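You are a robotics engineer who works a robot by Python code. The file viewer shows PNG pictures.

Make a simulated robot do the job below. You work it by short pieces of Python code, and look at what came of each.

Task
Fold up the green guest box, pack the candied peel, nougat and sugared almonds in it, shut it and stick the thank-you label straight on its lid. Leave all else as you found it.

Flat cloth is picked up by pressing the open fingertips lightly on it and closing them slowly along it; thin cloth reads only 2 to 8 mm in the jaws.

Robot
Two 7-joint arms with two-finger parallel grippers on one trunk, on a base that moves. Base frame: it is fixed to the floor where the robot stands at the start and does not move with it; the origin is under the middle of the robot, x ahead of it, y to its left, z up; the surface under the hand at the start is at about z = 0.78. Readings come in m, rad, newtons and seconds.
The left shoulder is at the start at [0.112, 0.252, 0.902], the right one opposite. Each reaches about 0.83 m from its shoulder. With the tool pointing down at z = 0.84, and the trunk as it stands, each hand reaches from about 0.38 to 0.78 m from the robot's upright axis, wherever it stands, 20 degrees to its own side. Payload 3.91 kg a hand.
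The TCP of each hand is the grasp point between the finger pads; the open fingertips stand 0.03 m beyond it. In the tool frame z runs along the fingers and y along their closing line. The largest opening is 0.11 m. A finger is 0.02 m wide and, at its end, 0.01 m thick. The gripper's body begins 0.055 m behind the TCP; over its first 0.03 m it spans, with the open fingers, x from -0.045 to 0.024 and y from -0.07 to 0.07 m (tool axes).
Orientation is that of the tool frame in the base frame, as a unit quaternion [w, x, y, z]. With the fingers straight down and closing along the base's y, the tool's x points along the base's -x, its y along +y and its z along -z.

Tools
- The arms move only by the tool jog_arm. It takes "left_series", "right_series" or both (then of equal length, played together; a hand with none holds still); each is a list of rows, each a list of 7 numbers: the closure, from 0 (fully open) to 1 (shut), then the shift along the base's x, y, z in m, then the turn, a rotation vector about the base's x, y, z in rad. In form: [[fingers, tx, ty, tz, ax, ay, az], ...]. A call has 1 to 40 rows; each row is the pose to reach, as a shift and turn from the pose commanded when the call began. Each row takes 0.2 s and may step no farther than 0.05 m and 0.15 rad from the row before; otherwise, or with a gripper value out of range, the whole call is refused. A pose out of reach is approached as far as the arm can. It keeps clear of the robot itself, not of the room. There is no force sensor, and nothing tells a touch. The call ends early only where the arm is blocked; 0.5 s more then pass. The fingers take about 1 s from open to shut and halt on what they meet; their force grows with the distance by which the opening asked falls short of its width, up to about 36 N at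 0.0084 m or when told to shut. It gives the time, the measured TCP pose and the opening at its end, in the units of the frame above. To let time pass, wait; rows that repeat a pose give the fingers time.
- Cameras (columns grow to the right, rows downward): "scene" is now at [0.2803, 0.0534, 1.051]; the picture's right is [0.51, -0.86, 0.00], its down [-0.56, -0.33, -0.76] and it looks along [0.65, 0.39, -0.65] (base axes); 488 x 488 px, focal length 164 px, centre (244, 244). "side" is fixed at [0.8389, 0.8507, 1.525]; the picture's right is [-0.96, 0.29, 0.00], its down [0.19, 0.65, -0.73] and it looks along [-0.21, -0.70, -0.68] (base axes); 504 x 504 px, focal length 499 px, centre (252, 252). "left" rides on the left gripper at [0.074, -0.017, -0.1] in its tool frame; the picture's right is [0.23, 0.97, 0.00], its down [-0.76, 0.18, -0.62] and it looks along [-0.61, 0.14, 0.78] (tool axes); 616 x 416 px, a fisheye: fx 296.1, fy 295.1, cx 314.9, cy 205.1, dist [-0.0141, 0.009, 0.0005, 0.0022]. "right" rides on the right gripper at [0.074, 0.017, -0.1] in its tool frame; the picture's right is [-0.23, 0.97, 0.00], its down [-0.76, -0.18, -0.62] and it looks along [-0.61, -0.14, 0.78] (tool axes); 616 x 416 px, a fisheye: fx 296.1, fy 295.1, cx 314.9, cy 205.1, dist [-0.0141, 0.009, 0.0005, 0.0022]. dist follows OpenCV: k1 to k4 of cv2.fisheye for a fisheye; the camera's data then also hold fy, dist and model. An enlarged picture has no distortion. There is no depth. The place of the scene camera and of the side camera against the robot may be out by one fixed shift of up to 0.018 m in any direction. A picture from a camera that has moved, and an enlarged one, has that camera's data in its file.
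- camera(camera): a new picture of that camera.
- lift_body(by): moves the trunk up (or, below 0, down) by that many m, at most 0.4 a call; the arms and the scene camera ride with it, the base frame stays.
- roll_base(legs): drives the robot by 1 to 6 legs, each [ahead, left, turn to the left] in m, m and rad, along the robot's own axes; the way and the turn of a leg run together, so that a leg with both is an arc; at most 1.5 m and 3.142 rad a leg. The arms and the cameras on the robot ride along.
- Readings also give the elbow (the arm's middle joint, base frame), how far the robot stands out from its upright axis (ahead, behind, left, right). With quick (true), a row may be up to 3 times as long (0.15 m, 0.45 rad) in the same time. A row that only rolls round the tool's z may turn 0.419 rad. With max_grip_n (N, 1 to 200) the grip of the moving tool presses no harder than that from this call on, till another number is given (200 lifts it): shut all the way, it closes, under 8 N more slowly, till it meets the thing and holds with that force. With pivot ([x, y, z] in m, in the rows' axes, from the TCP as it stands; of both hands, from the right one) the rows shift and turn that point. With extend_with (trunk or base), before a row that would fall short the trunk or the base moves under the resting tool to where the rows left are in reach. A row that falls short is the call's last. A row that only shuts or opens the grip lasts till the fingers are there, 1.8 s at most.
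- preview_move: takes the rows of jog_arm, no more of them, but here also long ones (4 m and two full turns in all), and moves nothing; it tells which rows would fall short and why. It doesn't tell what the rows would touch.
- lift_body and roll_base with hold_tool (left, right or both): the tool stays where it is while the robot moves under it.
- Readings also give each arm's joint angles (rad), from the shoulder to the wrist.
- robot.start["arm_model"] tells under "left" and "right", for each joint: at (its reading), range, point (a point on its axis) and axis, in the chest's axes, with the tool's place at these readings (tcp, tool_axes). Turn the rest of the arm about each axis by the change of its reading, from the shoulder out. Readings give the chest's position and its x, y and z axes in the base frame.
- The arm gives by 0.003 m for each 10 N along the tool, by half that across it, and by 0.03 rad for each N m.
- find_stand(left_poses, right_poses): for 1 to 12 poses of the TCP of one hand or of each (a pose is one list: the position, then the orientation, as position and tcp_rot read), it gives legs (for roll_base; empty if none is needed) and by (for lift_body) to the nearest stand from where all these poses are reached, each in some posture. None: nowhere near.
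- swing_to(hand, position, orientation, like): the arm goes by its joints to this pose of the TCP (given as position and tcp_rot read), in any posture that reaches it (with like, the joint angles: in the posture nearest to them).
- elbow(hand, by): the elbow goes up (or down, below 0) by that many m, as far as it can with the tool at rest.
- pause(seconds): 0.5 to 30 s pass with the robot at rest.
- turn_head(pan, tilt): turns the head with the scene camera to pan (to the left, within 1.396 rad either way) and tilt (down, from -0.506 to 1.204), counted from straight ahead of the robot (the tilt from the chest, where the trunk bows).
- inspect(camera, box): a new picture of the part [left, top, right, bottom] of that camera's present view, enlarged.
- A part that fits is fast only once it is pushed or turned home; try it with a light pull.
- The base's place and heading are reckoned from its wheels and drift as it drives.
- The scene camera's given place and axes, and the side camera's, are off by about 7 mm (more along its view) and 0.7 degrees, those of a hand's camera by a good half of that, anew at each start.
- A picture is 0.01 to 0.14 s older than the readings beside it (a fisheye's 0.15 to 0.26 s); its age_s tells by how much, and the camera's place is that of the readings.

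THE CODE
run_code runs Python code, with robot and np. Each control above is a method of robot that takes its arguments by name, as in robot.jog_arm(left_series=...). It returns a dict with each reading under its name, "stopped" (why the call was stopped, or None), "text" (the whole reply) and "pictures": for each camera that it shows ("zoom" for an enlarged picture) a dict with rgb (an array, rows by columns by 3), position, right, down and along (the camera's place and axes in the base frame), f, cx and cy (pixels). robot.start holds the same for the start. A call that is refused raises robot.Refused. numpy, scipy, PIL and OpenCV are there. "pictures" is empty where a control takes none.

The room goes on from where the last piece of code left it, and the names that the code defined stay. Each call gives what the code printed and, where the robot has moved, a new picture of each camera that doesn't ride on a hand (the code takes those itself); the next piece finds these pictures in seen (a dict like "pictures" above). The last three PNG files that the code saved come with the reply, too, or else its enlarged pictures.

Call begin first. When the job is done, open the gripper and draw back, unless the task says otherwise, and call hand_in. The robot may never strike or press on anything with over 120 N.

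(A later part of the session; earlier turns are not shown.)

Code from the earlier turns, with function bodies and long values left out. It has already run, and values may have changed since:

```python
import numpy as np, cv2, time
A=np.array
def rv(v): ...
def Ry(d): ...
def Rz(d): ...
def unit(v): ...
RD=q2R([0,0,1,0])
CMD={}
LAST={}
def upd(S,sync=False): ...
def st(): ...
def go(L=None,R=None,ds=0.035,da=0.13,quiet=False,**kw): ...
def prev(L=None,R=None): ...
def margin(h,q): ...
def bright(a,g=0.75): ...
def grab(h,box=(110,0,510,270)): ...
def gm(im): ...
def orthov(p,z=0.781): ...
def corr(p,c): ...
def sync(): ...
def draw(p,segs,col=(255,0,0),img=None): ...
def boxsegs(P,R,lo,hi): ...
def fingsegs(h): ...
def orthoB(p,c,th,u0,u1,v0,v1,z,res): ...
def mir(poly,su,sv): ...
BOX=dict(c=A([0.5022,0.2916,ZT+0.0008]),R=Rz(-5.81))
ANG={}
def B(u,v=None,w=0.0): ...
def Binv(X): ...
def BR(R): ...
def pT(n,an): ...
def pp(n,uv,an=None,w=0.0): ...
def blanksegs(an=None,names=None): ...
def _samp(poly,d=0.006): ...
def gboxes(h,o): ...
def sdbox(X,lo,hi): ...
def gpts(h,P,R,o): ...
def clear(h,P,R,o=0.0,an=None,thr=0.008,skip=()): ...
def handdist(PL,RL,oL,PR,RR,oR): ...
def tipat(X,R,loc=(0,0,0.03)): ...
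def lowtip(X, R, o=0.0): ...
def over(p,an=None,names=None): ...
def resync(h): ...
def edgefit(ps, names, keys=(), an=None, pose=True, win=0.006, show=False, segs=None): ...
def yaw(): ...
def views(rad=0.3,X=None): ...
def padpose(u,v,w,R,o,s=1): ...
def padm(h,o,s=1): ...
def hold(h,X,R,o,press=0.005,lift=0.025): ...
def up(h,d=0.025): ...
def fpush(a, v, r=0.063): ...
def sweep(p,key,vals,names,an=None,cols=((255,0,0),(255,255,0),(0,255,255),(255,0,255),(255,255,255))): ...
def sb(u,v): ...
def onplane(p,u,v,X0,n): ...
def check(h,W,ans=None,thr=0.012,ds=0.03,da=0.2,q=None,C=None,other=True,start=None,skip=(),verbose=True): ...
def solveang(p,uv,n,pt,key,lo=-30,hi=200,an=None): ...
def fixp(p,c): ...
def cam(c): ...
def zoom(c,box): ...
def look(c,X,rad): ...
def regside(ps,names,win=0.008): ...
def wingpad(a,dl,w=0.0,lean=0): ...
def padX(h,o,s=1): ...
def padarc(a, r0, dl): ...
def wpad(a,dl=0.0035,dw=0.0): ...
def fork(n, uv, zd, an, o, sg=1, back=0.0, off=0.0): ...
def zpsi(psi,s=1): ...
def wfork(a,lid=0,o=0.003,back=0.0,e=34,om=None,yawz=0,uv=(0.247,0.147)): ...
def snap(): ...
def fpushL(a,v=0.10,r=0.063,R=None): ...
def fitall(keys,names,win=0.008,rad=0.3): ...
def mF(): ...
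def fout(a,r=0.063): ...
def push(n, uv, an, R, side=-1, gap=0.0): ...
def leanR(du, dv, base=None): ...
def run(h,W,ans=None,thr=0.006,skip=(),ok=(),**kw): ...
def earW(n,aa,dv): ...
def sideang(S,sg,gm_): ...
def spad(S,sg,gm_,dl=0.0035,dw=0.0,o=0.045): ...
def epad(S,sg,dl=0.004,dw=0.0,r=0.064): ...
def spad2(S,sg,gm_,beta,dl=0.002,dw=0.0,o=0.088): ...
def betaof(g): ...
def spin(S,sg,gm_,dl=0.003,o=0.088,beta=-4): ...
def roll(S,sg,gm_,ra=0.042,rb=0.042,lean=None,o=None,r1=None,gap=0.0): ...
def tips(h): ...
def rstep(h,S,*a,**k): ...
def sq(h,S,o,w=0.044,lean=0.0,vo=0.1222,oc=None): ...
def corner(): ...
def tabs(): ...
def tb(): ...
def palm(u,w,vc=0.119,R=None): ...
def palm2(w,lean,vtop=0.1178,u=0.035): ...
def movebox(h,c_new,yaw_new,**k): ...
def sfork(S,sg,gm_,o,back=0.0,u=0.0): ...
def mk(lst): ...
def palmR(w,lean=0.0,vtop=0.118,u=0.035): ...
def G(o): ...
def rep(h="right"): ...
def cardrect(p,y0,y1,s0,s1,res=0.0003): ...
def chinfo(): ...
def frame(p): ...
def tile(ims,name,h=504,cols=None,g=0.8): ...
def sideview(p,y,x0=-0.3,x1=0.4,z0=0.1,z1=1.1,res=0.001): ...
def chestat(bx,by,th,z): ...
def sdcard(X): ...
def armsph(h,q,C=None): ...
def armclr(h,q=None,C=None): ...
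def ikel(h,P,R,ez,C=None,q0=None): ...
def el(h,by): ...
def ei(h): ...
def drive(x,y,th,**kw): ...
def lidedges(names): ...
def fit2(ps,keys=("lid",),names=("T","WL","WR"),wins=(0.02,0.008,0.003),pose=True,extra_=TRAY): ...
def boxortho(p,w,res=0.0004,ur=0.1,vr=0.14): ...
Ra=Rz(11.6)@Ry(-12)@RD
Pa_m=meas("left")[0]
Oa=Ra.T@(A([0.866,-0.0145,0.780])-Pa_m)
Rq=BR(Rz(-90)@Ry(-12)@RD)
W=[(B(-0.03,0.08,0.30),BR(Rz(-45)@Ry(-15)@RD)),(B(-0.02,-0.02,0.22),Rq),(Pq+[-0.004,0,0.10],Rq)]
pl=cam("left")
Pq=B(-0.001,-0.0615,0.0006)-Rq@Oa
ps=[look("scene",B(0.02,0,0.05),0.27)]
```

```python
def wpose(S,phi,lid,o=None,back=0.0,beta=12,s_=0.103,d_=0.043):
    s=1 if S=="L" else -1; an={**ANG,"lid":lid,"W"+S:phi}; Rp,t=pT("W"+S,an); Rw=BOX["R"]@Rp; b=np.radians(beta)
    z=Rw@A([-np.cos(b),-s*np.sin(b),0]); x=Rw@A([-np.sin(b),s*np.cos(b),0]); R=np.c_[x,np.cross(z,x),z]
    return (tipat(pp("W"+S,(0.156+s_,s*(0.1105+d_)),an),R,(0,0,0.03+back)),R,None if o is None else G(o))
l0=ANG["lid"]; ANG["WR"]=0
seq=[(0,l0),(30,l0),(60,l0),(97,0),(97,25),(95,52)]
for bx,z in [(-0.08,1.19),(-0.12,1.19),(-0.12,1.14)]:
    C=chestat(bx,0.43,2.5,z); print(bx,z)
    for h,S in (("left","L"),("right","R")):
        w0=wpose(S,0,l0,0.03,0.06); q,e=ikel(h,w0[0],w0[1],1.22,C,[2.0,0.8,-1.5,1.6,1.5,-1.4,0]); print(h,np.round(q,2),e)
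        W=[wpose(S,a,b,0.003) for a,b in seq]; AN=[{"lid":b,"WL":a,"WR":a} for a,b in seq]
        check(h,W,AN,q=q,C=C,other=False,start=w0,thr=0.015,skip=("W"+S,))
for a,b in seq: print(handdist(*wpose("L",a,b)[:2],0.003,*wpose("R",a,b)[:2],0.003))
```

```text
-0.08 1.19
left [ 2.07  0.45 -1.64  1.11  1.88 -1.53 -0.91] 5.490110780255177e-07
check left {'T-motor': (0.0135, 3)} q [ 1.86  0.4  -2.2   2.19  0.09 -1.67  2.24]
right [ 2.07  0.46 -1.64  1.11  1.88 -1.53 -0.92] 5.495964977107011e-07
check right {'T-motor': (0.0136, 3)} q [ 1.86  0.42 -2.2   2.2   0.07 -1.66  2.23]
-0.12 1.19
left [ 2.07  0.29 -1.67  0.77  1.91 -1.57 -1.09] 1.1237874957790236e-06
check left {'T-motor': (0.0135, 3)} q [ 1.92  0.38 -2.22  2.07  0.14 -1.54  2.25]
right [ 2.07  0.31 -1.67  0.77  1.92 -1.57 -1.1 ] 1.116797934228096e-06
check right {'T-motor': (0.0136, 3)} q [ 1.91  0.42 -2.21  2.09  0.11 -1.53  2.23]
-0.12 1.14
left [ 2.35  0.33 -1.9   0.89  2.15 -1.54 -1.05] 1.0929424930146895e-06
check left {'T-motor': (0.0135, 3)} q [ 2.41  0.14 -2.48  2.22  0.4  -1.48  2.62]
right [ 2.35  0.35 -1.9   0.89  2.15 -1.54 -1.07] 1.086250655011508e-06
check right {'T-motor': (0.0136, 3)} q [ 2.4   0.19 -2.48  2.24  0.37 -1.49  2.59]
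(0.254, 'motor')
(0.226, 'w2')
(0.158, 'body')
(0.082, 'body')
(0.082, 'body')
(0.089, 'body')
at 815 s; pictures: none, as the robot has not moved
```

```python
drive(-0.09,0.427,2.5)
ps=[look("scene",B(0.02,0,0.08),0.27)]; fit2(ps); l0=ANG["lid"]
wl=wpose("L",0,l0,0.03,0.07); wr=wpose("R",0,l0,0.03,0.07)
WL_=[(B(-0.02,0.19,0.31),BR(Rz(-75)@Ry(-10)@RD),G(0.03)),wl]; WR_=[(B(-0.02,-0.19,0.33),BR(Rz(45)@Ry(-12)@RD),G(0.03)),wr]
run("left",WL_,quiet=True); run("right",WR_)
ps=[look("scene",B(0.05,0,0.15),0.27),cam("left"),cam("right")]; fit2(ps[:1])
tile([draw(ps[0],fingsegs("left")+fingsegs("right"),(255,255,0),over(ps[0])),over(ps[1]),over(ps[2])],"a.png",h=520)
```

```text
base [-0.0877, 0.4302, 0.039] None [] [0.479, 0.28, 0.621, 0.557]
fit n 131 / 131 med mm 0.52 c [0.4399 0.4508 0.781 ] yaw 2.63 {'lid': np.float64(-3.6)}
check left {} q [ 1.93  0.43 -1.31  1.05  1.64 -1.7  -0.91]
check right {} q [ 2.09  0.43 -1.65  1.04  1.9  -1.55 -0.96]
L [0.5214 0.629  1.0596] err mm [-0.5 -0.  -0.3] rot deg [-0.1 -0.1 -0.1] open 0.0298 q [ 1.91  0.42 -1.29  1.04  1.62 -1.71 -0.92]
R [0.5367 0.2795 1.0613] err mm [-1.2 -1.3  1.4] rot deg [-0.1 -0.1  0.3] open 0.0591 q [ 2.07  0.43 -1.63  1.04  1.88 -1.56 -0.96]
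fit n 131 / 131 med mm 0.55 c [0.4399 0.4509 0.781 ] yaw 2.7 {'lid': np.float64(-3.5)}
at 824 s; pictures: scene, side, a.png
```

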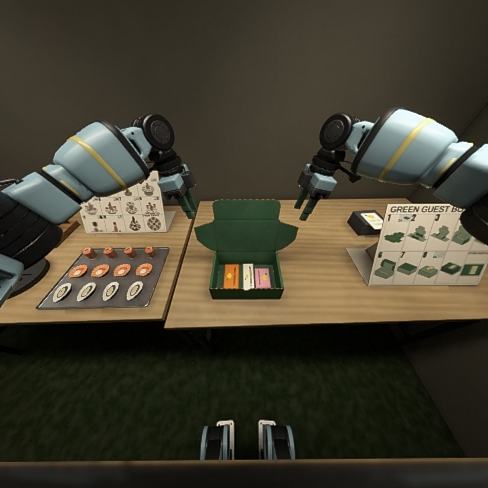

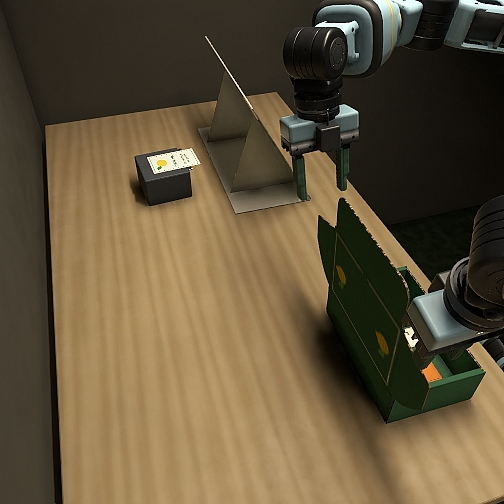

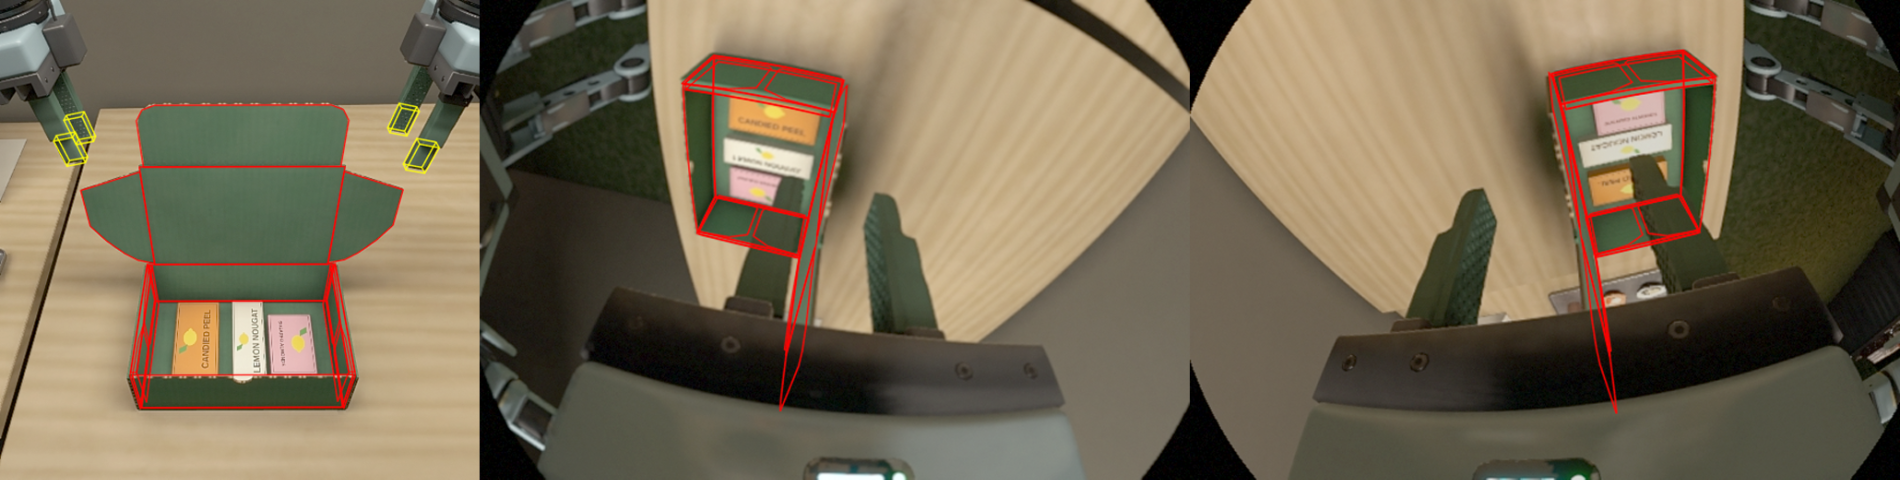

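```python
upd(robot.pause(seconds=0.7)); print(LAST["right_opening"])
zl=look("left",B(0.08,0.1,0.14),0.09); zr=look("right",B(0.08,-0.1,0.14),0.09)
tile([sweep(zl,"lid",[l0,l0-3],["WL","T","B","SL"]),sweep(zr,"lid",[l0,l0-3],["WR","T","B","SR"])],"a.png",h=900,g=1)
```

```text
0.0318
at 826 s; pictures: scene, side, a.png
```

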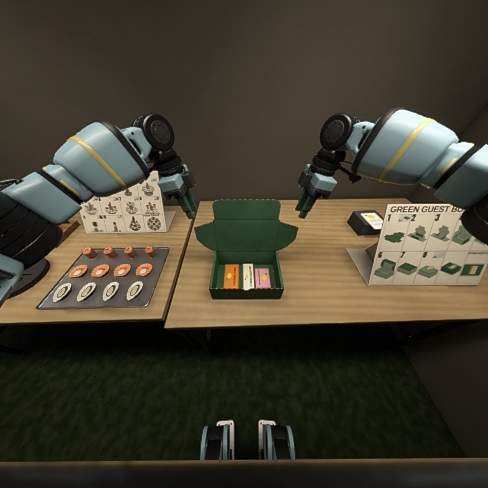

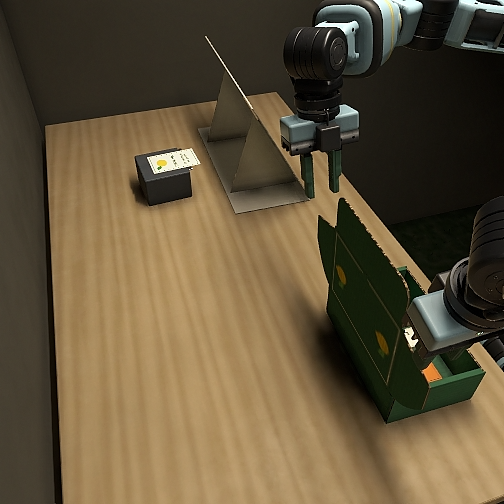

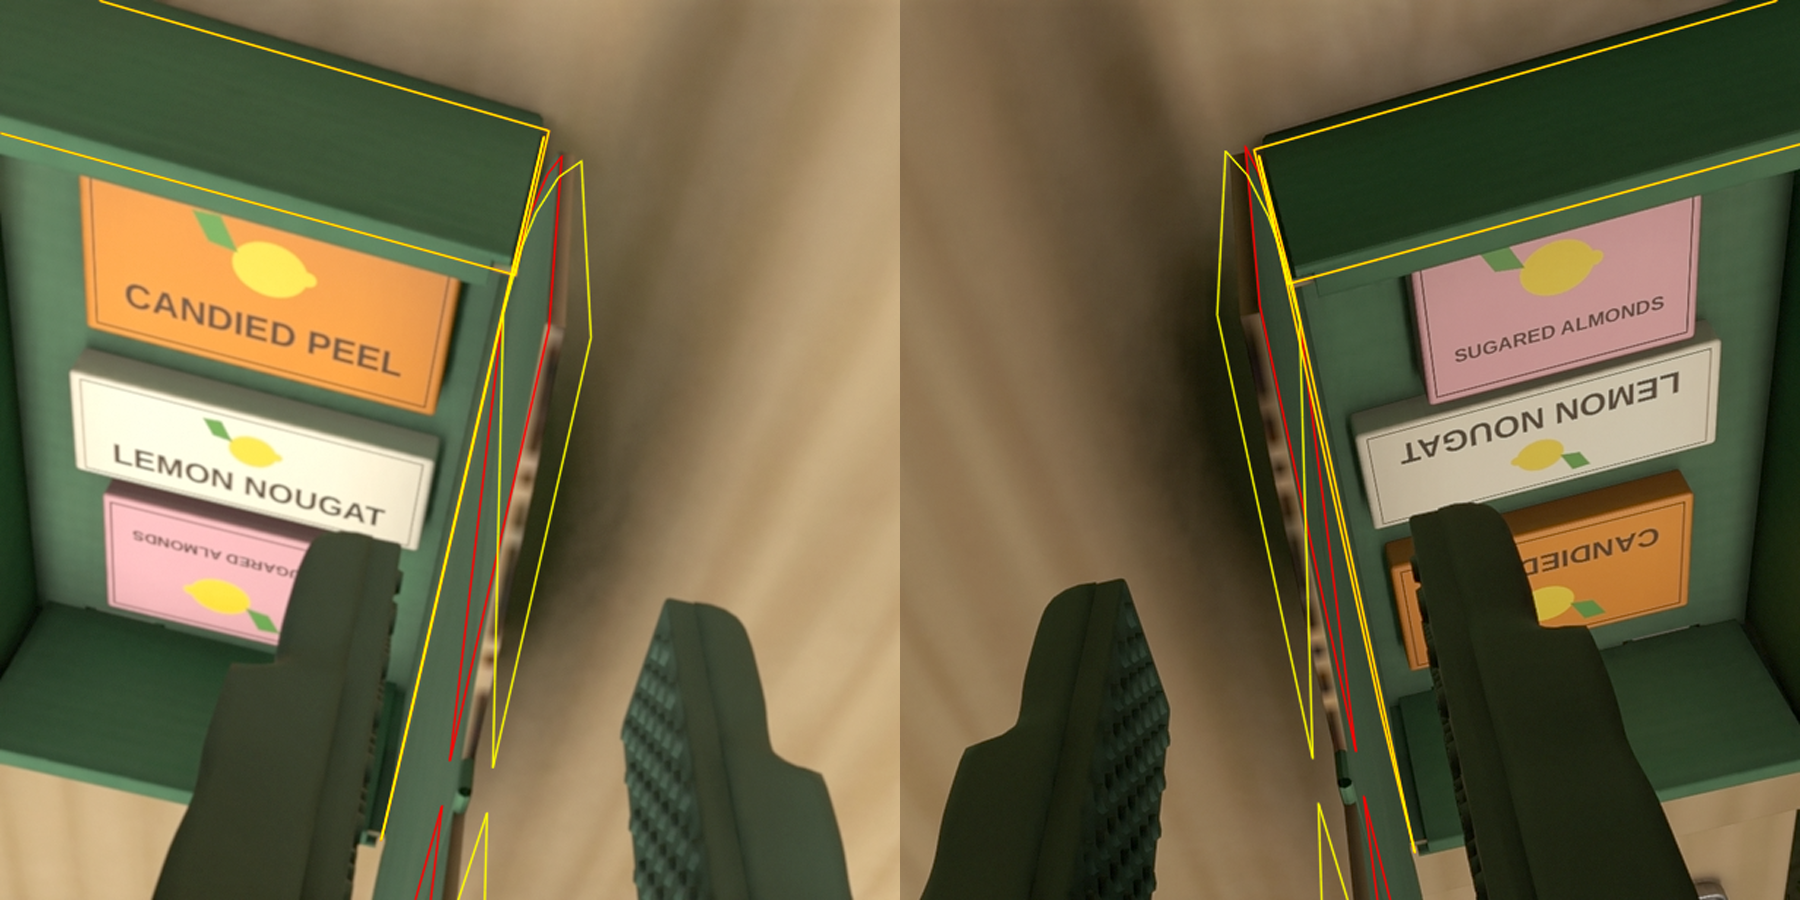

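```python
l0=-4.2; ANG["lid"]=l0
def both(phi,lid,o=None,back=0.0,**k): return dict(L=[wpose("L",phi,lid,o,back,**k)],R=[wpose("R",phi,lid,o,back,**k)])
go(**both(0,l0,0.02,0.04),quiet=True); go(**both(0,l0,0.02,0.0),ds=0.02)
p1,p2=cam("left"),cam("right")
go(L=[(None,None,1.0)],R=[(None,None,1.0)],max_grip_n=12); upd(robot.pause(seconds=0.5)); st()
tile([p1,p2,cam("left"),cam("right")],"a.png",h=450,cols=2)
```

```text
L [0.5198 0.6151 0.9912] err mm [ 0.3  0.5 -0.3] rot deg [-0.   0.2  0. ] open 0.0194 q [ 1.82  0.41 -1.34  1.07  1.6  -1.61 -0.91]
R [0.5338 0.2952 0.9908] err mm [-0.8 -0.3 -0.7] rot deg [-0.  -0.2 -0. ] open 0.0203 q [ 1.99  0.42 -1.68  1.06  1.86 -1.44 -0.95]
L [0.52   0.6153 0.9909] err mm [ 0.5  0.7 -0.6] rot deg [-0.1  0.2  0. ] open 0.0022 q [ 1.82  0.41 -1.34  1.07  1.6  -1.61 -0.91]
R [0.5337 0.2953 0.9907] err mm [-0.9 -0.2 -0.8] rot deg [-0.1 -0.2  0. ] open 0.0021 q [ 1.99  0.41 -1.68  1.06  1.86 -1.44 -0.95]
L [0.52   0.6153 0.9909] err mm [ 0.5  0.7 -0.6] rot deg [-0.1  0.2  0. ] open 0.0022 q [ 1.82  0.41 -1.34  1.07  1.6  -1.6  -0.91]
R [0.5336 0.2953 0.9907] err mm [-1.  -0.2 -0.8] rot deg [-0.1 -0.2  0. ] open 0.0021 q [ 1.99  0.41 -1.68  1.06  1.86 -1.44 -0.95]
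at 830 s; pictures: scene, side, a.png
```

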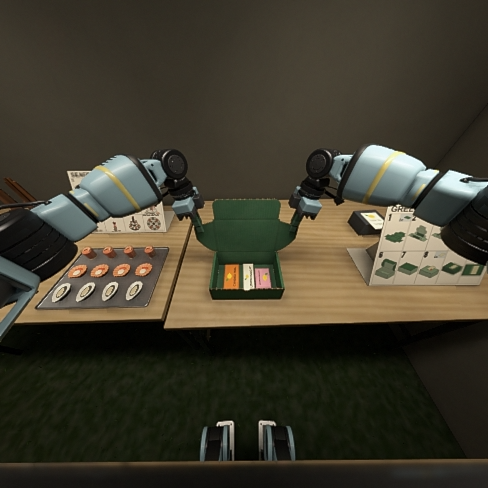

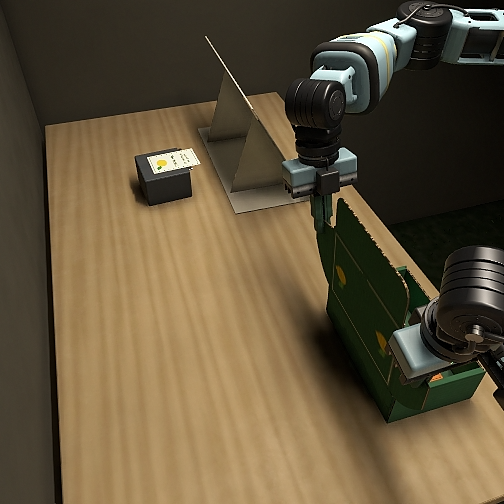

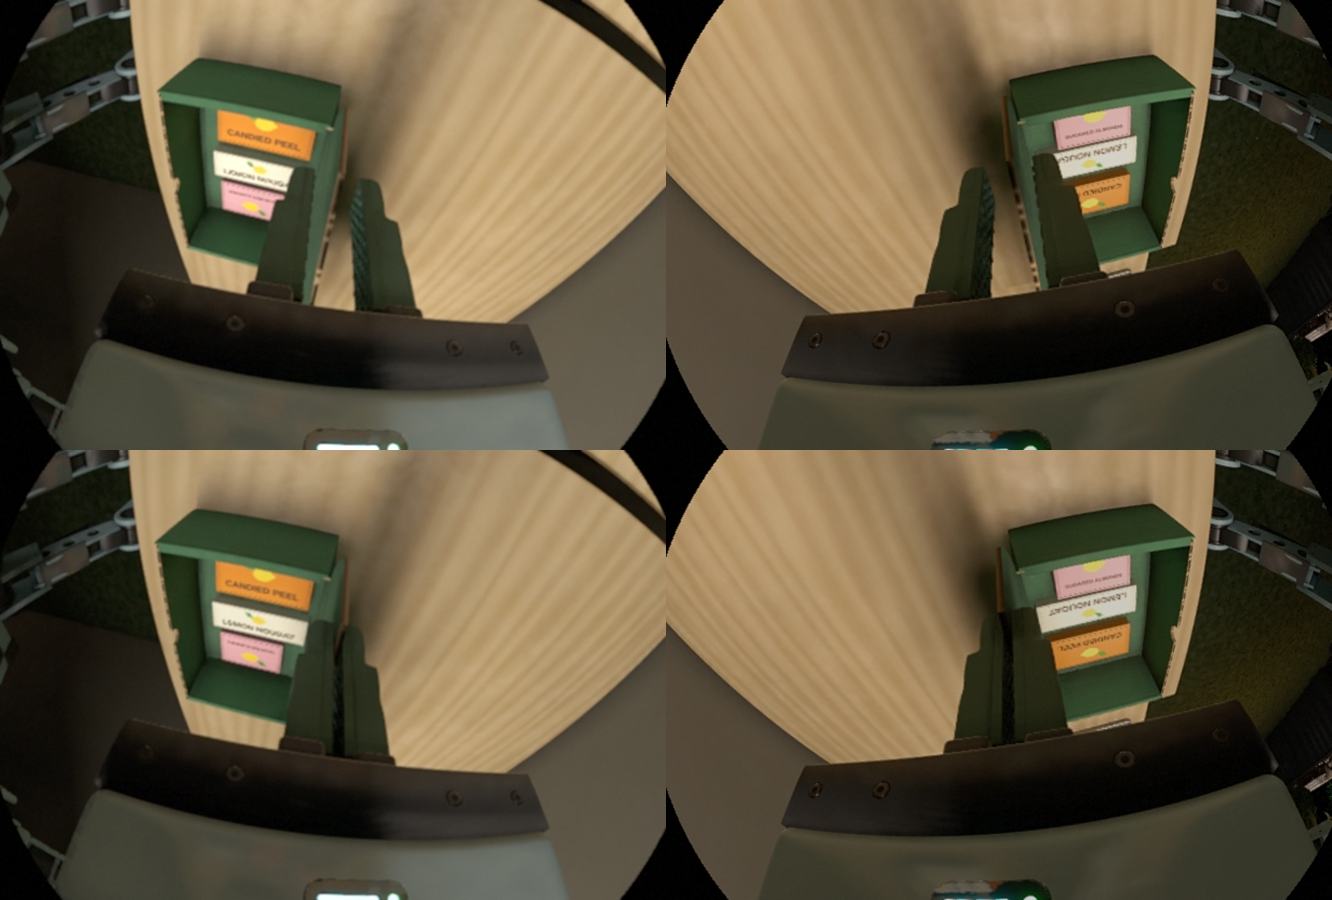

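```python
def wseq(lst,**kw):
    go(L=[wpose("L",a,b) for a,b in lst],R=[wpose("R",a,b) for a,b in lst],**kw); a,b=lst[-1]; ANG.update(WL=a,WR=a,lid=b)
wseq([(a,l0) for a in (5,10,15,20,25,30,35,40,45)],da=0.1)
p0=look("scene",B(0.03,0,0.12),0.22); p1=cam("left")
tile([over(p0),over(p1)],"a.png",h=650)
```

```text
L [0.4861 0.5994 0.9938] err mm [ 0.6  0.9 -0.2] rot deg [ 0.  -0.1 -0. ] open 0.0022 q [ 1.81  0.52 -1.36  1.44  1.46 -1.53  0.12]
R [0.4979 0.3085 0.9941] err mm [-1.3  0.3  0.1] rot deg [-0.1 -0.1  0.1] open 0.0021 q [ 2.08  0.52 -1.78  1.43  1.74 -1.28  0.1 ]
at 832 s; pictures: scene, side, a.png
```

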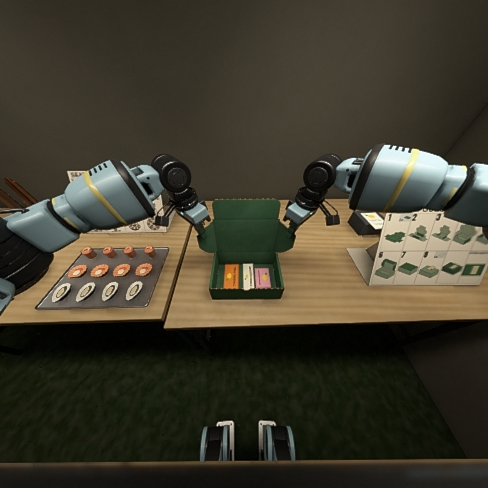

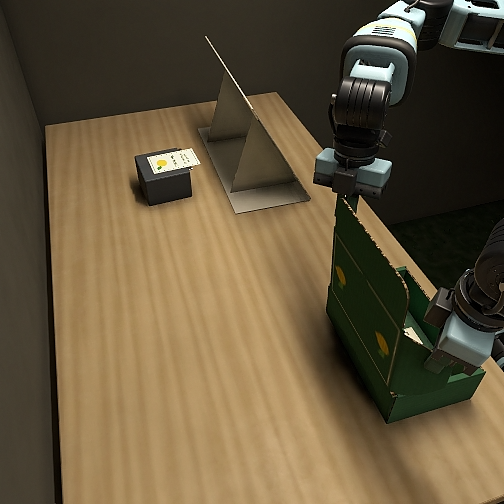

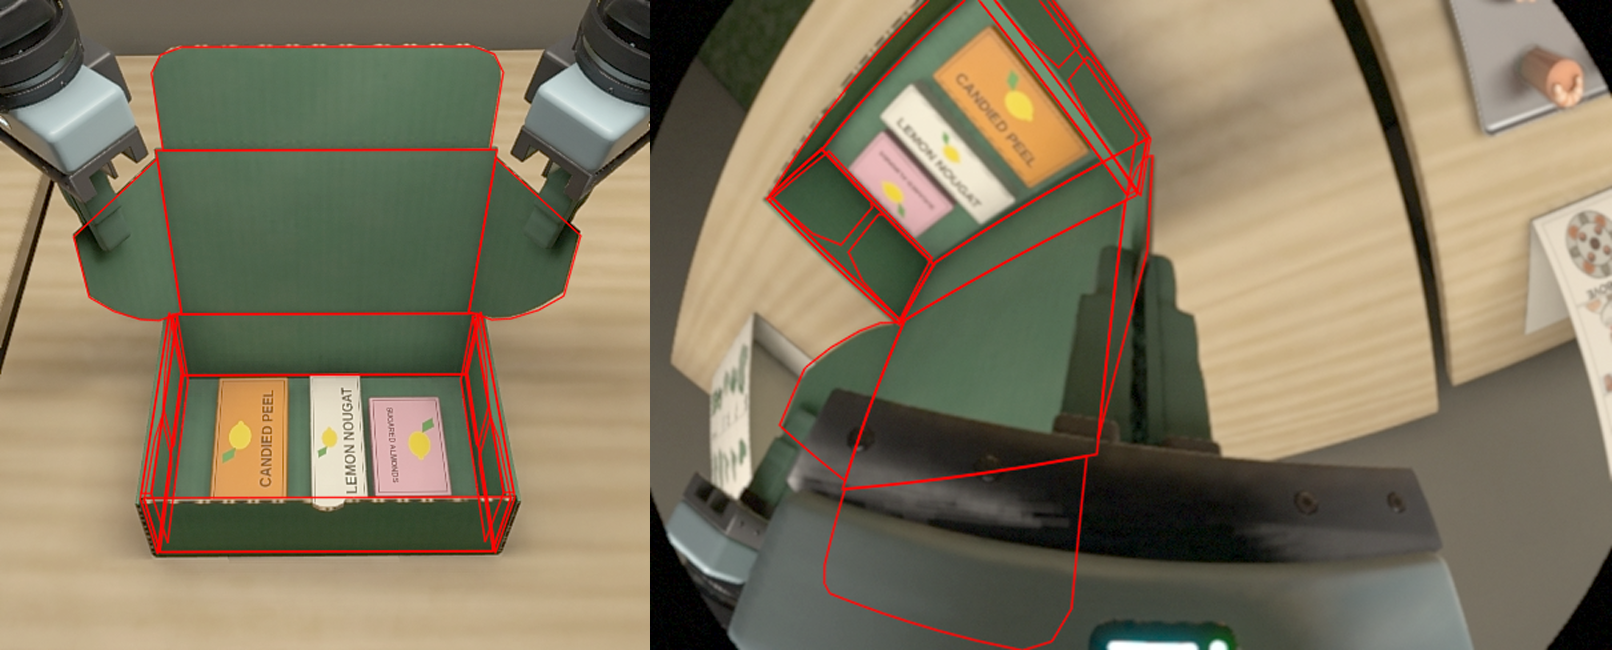

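```python
wseq([(a,l0) for a in (50,55,60,65,70,75,80,85,90,96)]+[(96,0),(96,4),(96,8)],da=0.1)
p0=look("scene",B(0.03,0,0.10),0.18); p1=look("left",B(0.05,0.11,0.08),0.05); p2=look("right",B(0.05,-0.11,0.08),0.05)
tile([over(p0),p1,p2],"a.png",h=630)
```

```text
L [0.4468 0.5561 0.9842] err mm [ 1.2 -0.5  0.5] rot deg [-0.1  0.1 -0.2] open 0.0022 q [ 1.79  0.5  -1.44  1.78  1.11 -1.57  1.36]
R [0.4544 0.3474 0.9833] err mm [-1.1  1.2 -0.4] rot deg [0.  0.2 0.3] open 0.0021 q [ 2.2   0.45 -1.95  1.77  1.38 -1.19  1.47]
at 836 s; pictures: scene, side, a.png
```

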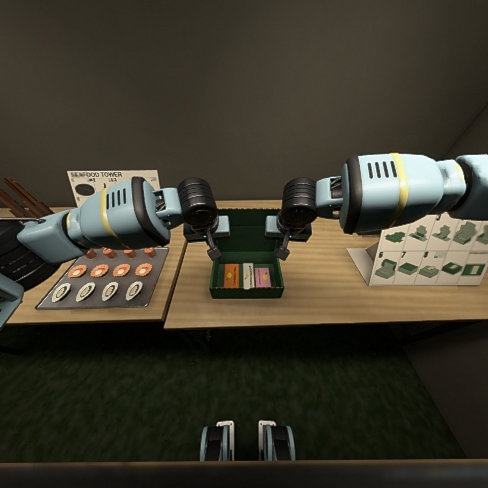

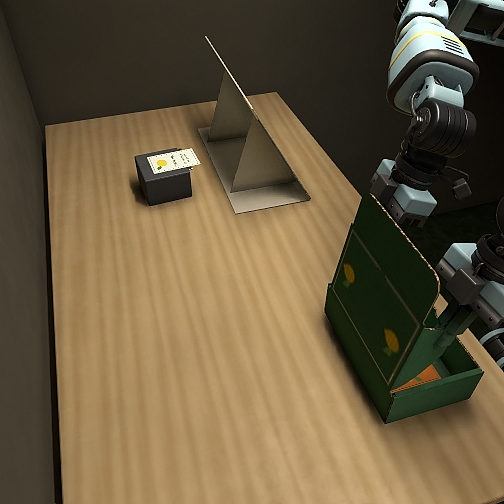

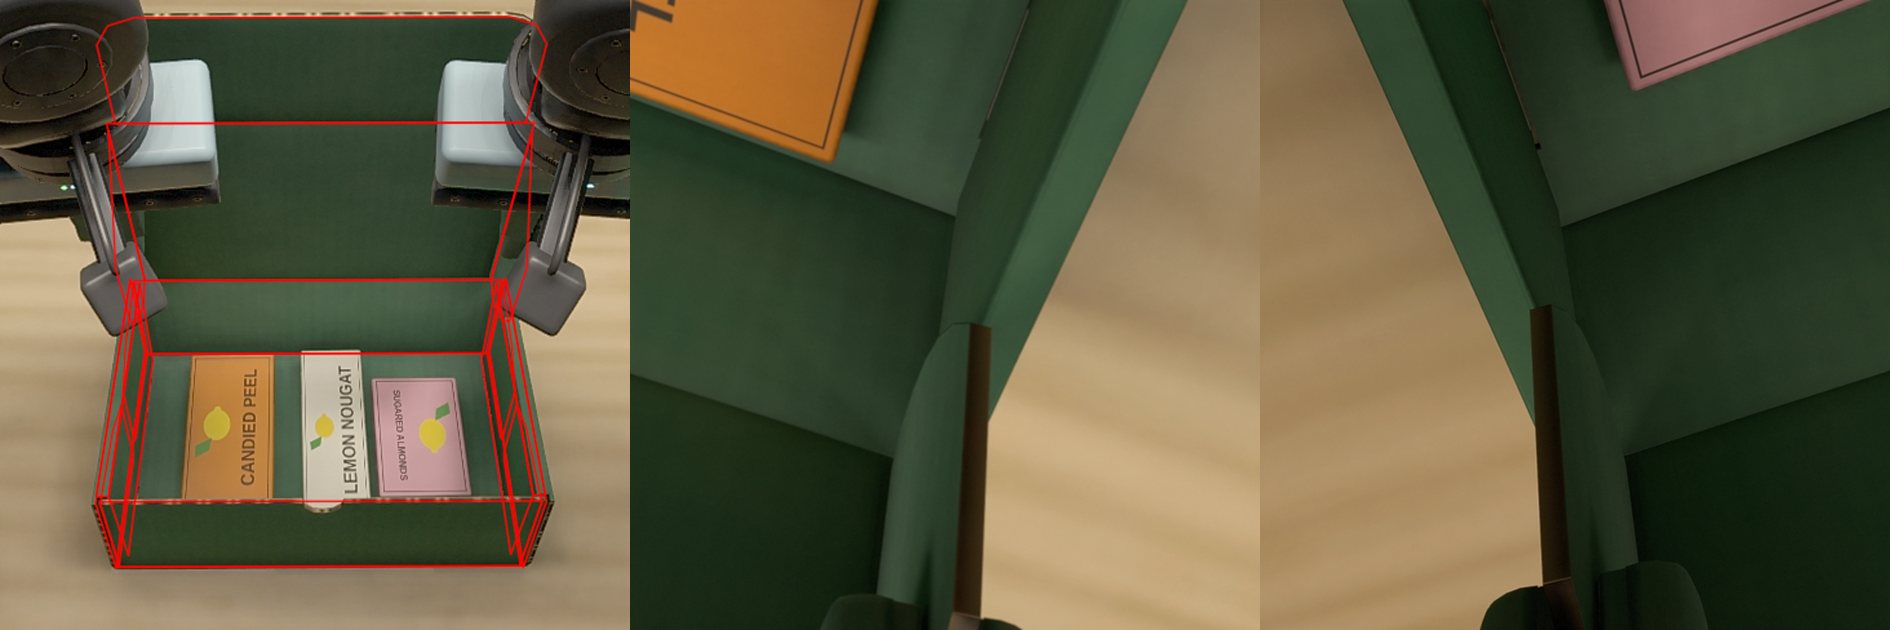

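```python
wseq([(96,b) for b in (11,14,17,20)],da=0.1)
wseq([(96,b) for b in (23,26,30)],da=0.1)
p0=look("scene",B(0.0,0,0.10),0.18); p1=look("side",B(0.02,0.08,0.1),0.14); p2=cam("right")
tile([over(p0),p1,over(p2)],"a.png",h=560)
```

```text
L [0.4204 0.556  0.9679] err mm [-0.8  0.5  0.8] rot deg [ 0.  -0.1 -0.4] open 0.0023 q [ 1.75  0.56 -1.52  2.    0.84 -1.53  1.55]
R [0.4303 0.3456 0.9668] err mm [-0.8  0.6 -0.3] rot deg [-0.  -0.1  0.4] open 0.0021 q [ 2.2   0.47 -2.05  1.99  1.03 -1.18  1.8 ]
L [0.4051 0.5556 0.9512] err mm [1.2 0.9 1.6] rot deg [ 0.1  0.4 -0.3] open 0.0023 q [ 1.7   0.57 -1.6   2.12  0.58 -1.55  1.68]
R [0.4131 0.3452 0.949 ] err mm [-0.8  1.  -0.6] rot deg [-0.3  0.2  0.5] open 0.0021 q [ 2.14  0.46 -2.1   2.11  0.73 -1.28  2.02]
at 838 s; pictures: scene, side, a.png
```

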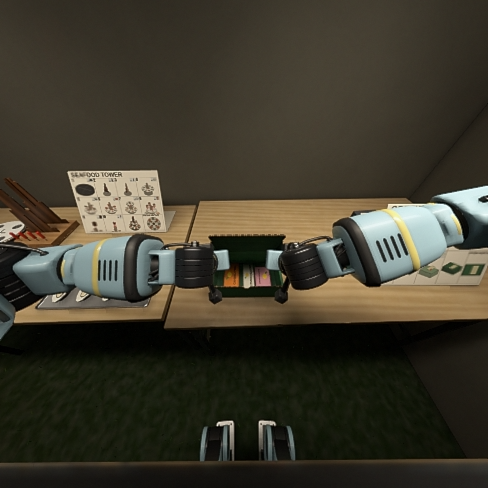

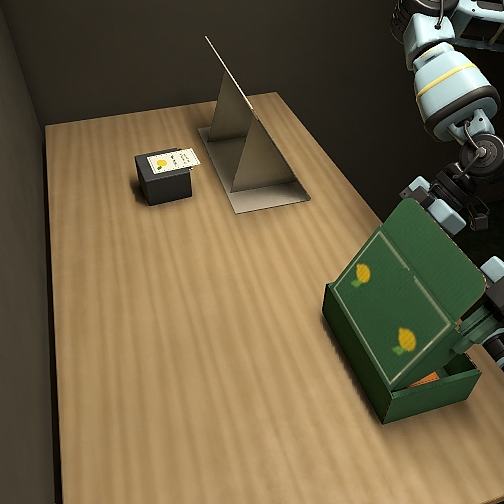

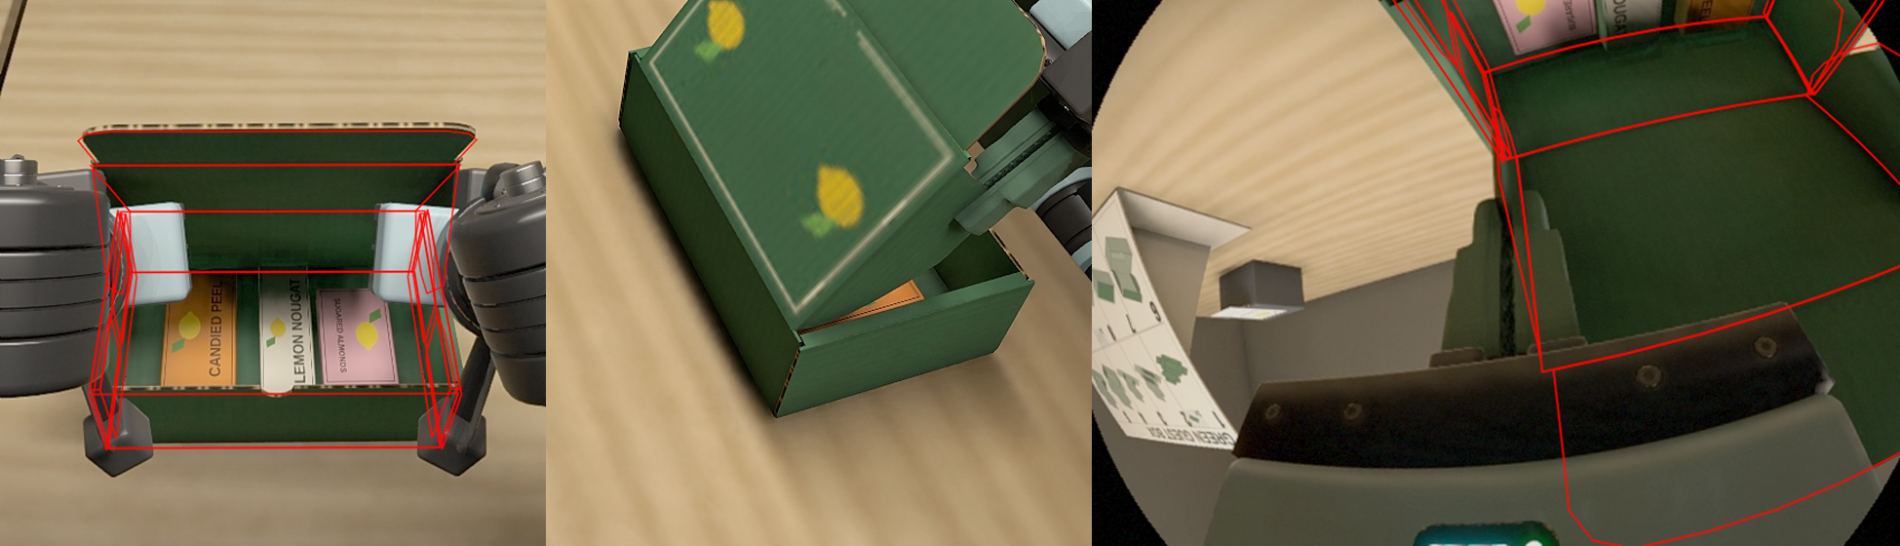

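```python
FRONT=[("base",(-.079,-.07,-.001),(-.079,.07,-.001),(-1,0,-1))]
c_old=BOX["c"].copy()
p0=look("scene",B(0.0,0,0.10),0.2)
fit2([p0],keys=("lid",),names=("T",),extra_=FRONT,wins=(0.01,0.005,0.003)); print(BOX["c"]-c_old)
BOX["c"][1]=c_old[1]+0.0002
def hrot(hs,axis_pt,axis,deg,step=3,**kw):
    n=max(int(np.ceil(abs(deg)/step)),1); W={}
    for h in hs:
        P,R=CMD[h]; W[h[0].upper()]=[(axis_pt+rv(axis*np.radians(deg*i/n))@(P-axis_pt),rv(axis*np.radians(deg*i/n))@R) for i in range(1,n+1)]
    return go(**W,**kw)
def lidaxis(): return B(0.0775,0,0.0785),-BOX["R"][:,1]
hrot(("left","right"),*lidaxis(),12); ANG["lid"]+=12
p0=look("scene",B(0.0,0,0.10),0.18); p1=look("side",B(0.02,0.08,0.1),0.14); p2=cam("right")
tile([over(p0),p1,over(p2)],"a.png",h=560)
```

```text
fit n 44 / 47 med mm 0.17 c [0.447  0.4512 0.781 ] yaw 3.07 {'lid': np.float64(31.2)}
[0.0071 0.0003 0.    ]
L [0.3886 0.5552 0.9246] err mm [0.9 1.4 0.8] rot deg [ 0.2  0.1 -0.4] open 0.0023 q [ 1.62  0.57 -1.74  2.18  0.21 -1.6   1.82]
R [0.3972 0.3447 0.9238] err mm [-0.5  1.4  0.3] rot deg [-0.3 -0.   0.2] open 0.0021 q [ 2.05  0.41 -2.19  2.18  0.39 -1.47  2.23]
at 839 s; pictures: scene, side, a.png
```

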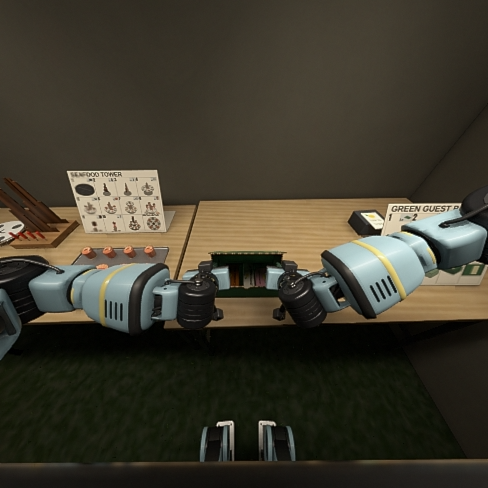

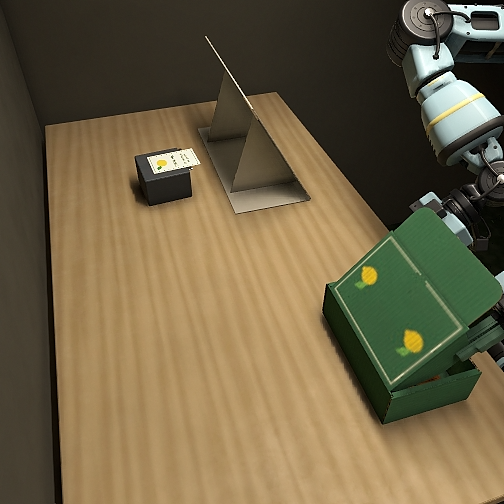

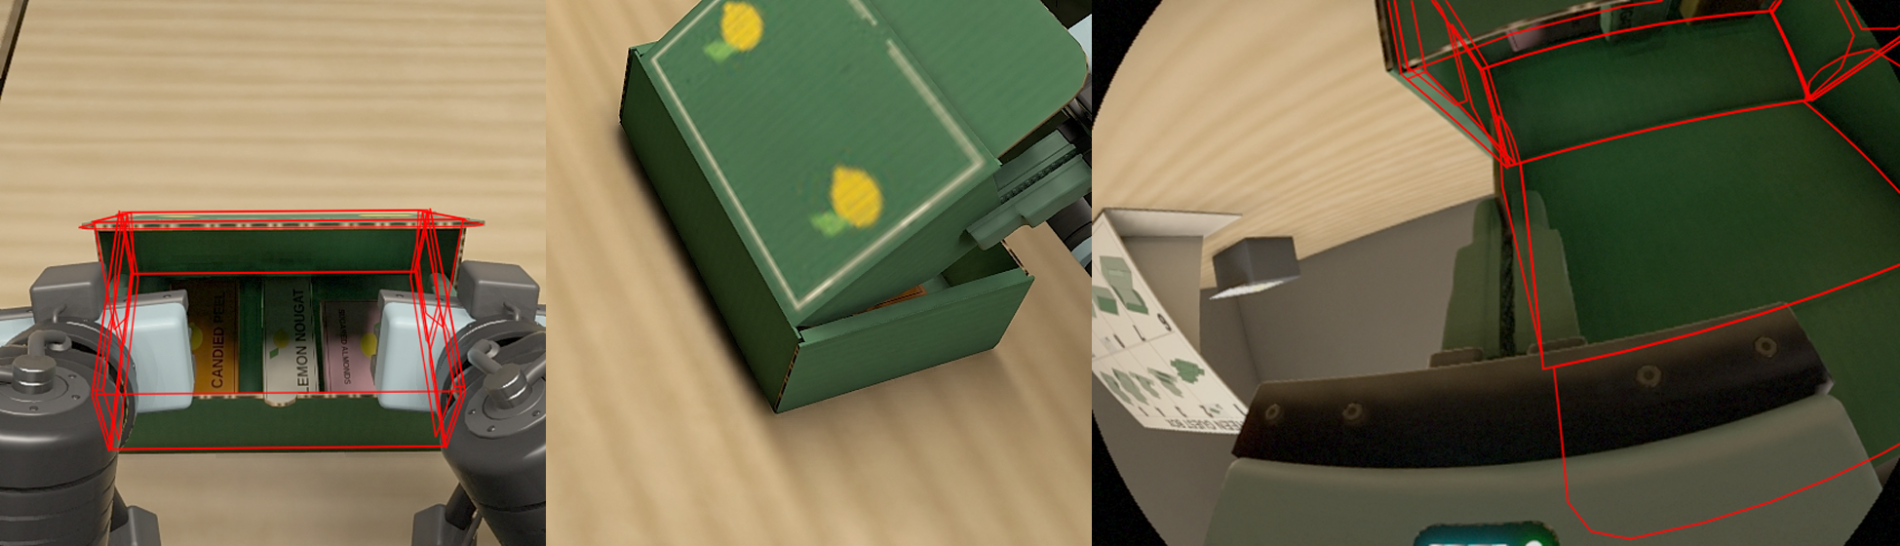

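```python
ax=lidaxis()
for h in ("left","right"):
    P,R=CMD[h]; Q=rv(ax[1]*np.radians(10)); print(clear(h,ax[0]+Q@(P-ax[0]),Q@R,0.016,{**ANG,"lid":53},0.015,("WL","WR")))
hrot(("left","right"),*ax,10,quiet=True); ANG["lid"]+=10
# ease wings back to 90 about their own hinges
W={}
for h,S,s in (("left","L",1),("right","R",-1)):
    a=pp("lid",(0.156,s*0.1105)); b=pp("lid",(0.30,s*0.1105)); Q=rv(unit(b-a)*s*np.radians(-6)); P,R=CMD[h]; W[S]=[(a+Q@(P-a),Q@R)]
print([Binv(W[k][0][0]) for k in W],[Binv(CMD[h][0]) for h in CMD])
go(**W,da=0.04); ANG.update(WL=90,WR=90)
pa=look("side",B(0.0,0.0,0.12),0.2)
go(L=[(None,None,G(0.014))],R=[(None,None,G(0.014))],max_grip_n=200,quiet=True); upd(robot.pause(seconds=0.7))
pb=look("side",B(0.0,0.0,0.12),0.2)
tile([pa,pb,cam("left")],"a.png",h=540)
```

```text
[]
[]
[array([-0.063 ,  0.1112,  0.1188]), array([-0.0643, -0.1105,  0.1183])] [array([-0.0629,  0.1057,  0.119 ]), array([-0.0641, -0.105 ,  0.1185])]
L [0.3786 0.5586 0.9005] err mm [ 0.4 -0.1  0.7] rot deg [ 0.  -0.2 -0.6] open 0.0022 q [ 1.58  0.56 -1.9   2.17 -0.1  -1.61  1.84]
R [0.3887 0.3379 0.9001] err mm [-0.   0.6  0.8] rot deg [-0.4 -0.3  0.3] open 0.0021 q [ 1.87  0.42 -2.23  2.16  0.05 -1.61  2.16]
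at 843 s; pictures: scene, side, a.png
```

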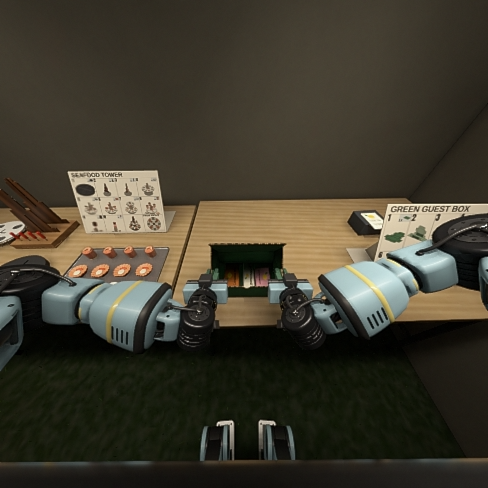

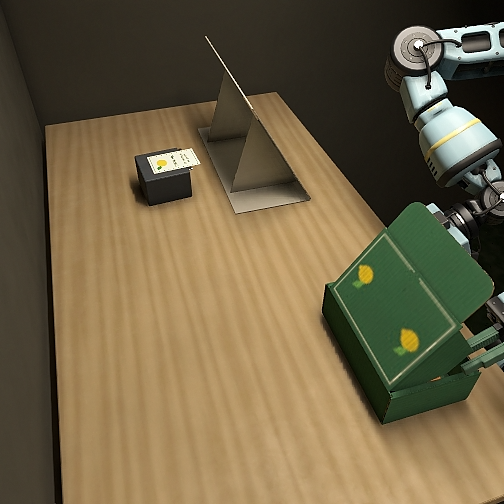

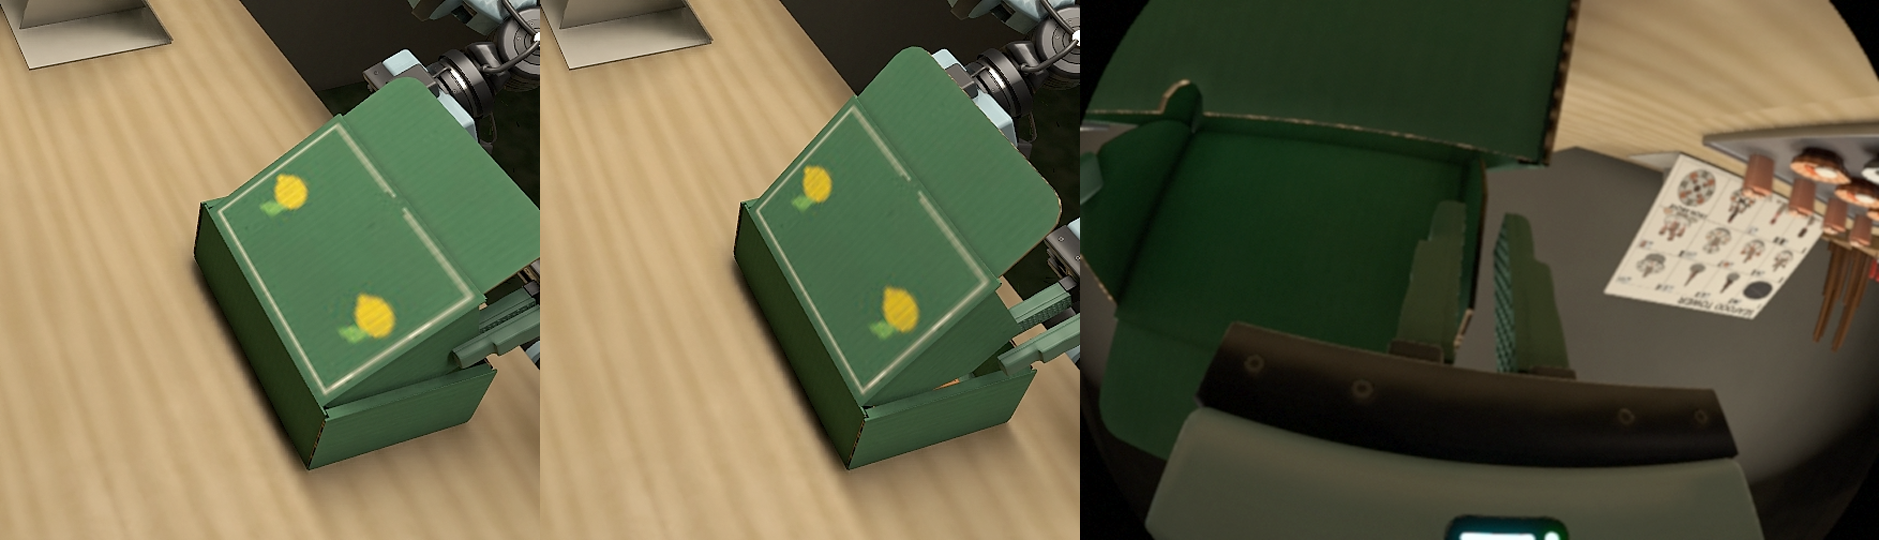

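```python
W={}
for h,S,s in (("left","L",1),("right","R",-1)):
    P,R=CMD[h]; W[S]=[(P-0.035*R[:,2],)]
go(**W,quiet=True,ds=0.02)
ANG["lid"]=35
WL_=[(B(-0.10,0.19,0.15),),(B(-0.06,0.26,0.20),BR(Rz(-30)@Ry(-35)@RD))]; WR_=[(B(-0.10,-0.19,0.15),),(B(-0.06,-0.26,0.20),BR(Rz(30)@Ry(-35)@RD))]
run("left",WL_,quiet=True); run("right",WR_)
ps=[look("scene",B(0.0,0,0.10),0.22)]; fit2(ps,names=("T",)); ps+=[look("side",B(0.0,0,0.10),0.22),cam("left")]
tile([over(p) for p in ps],"a.png",h=540)
```

```text
check left {} q [ 2.14  1.2  -1.97  2.22  1.12 -0.85  0.68]
check right {} q [ 2.61  1.03 -2.54  2.21  1.13 -0.58  0.81]
L [0.3744 0.7076 0.9808] err mm [ 1.2  0.1 -0.2] rot deg [-0.2 -0.1  0.1] open 0.0144 q [ 2.22  1.19 -2.07  2.22  1.11 -0.8   0.71]
R [0.4001 0.1881 0.9809] err mm [-0.9 -0.2 -0.1] rot deg [-0.2 -0.   0.3] open 0.0145 q [ 2.28  1.16 -2.14  2.2   1.15 -0.77  0.67]
fit n 56 / 107 med mm 0.34 c [0.4475 0.4504 0.781 ] yaw 3.01 {'lid': np.float64(35.0)}
at 848 s; pictures: scene, side, a.png
```

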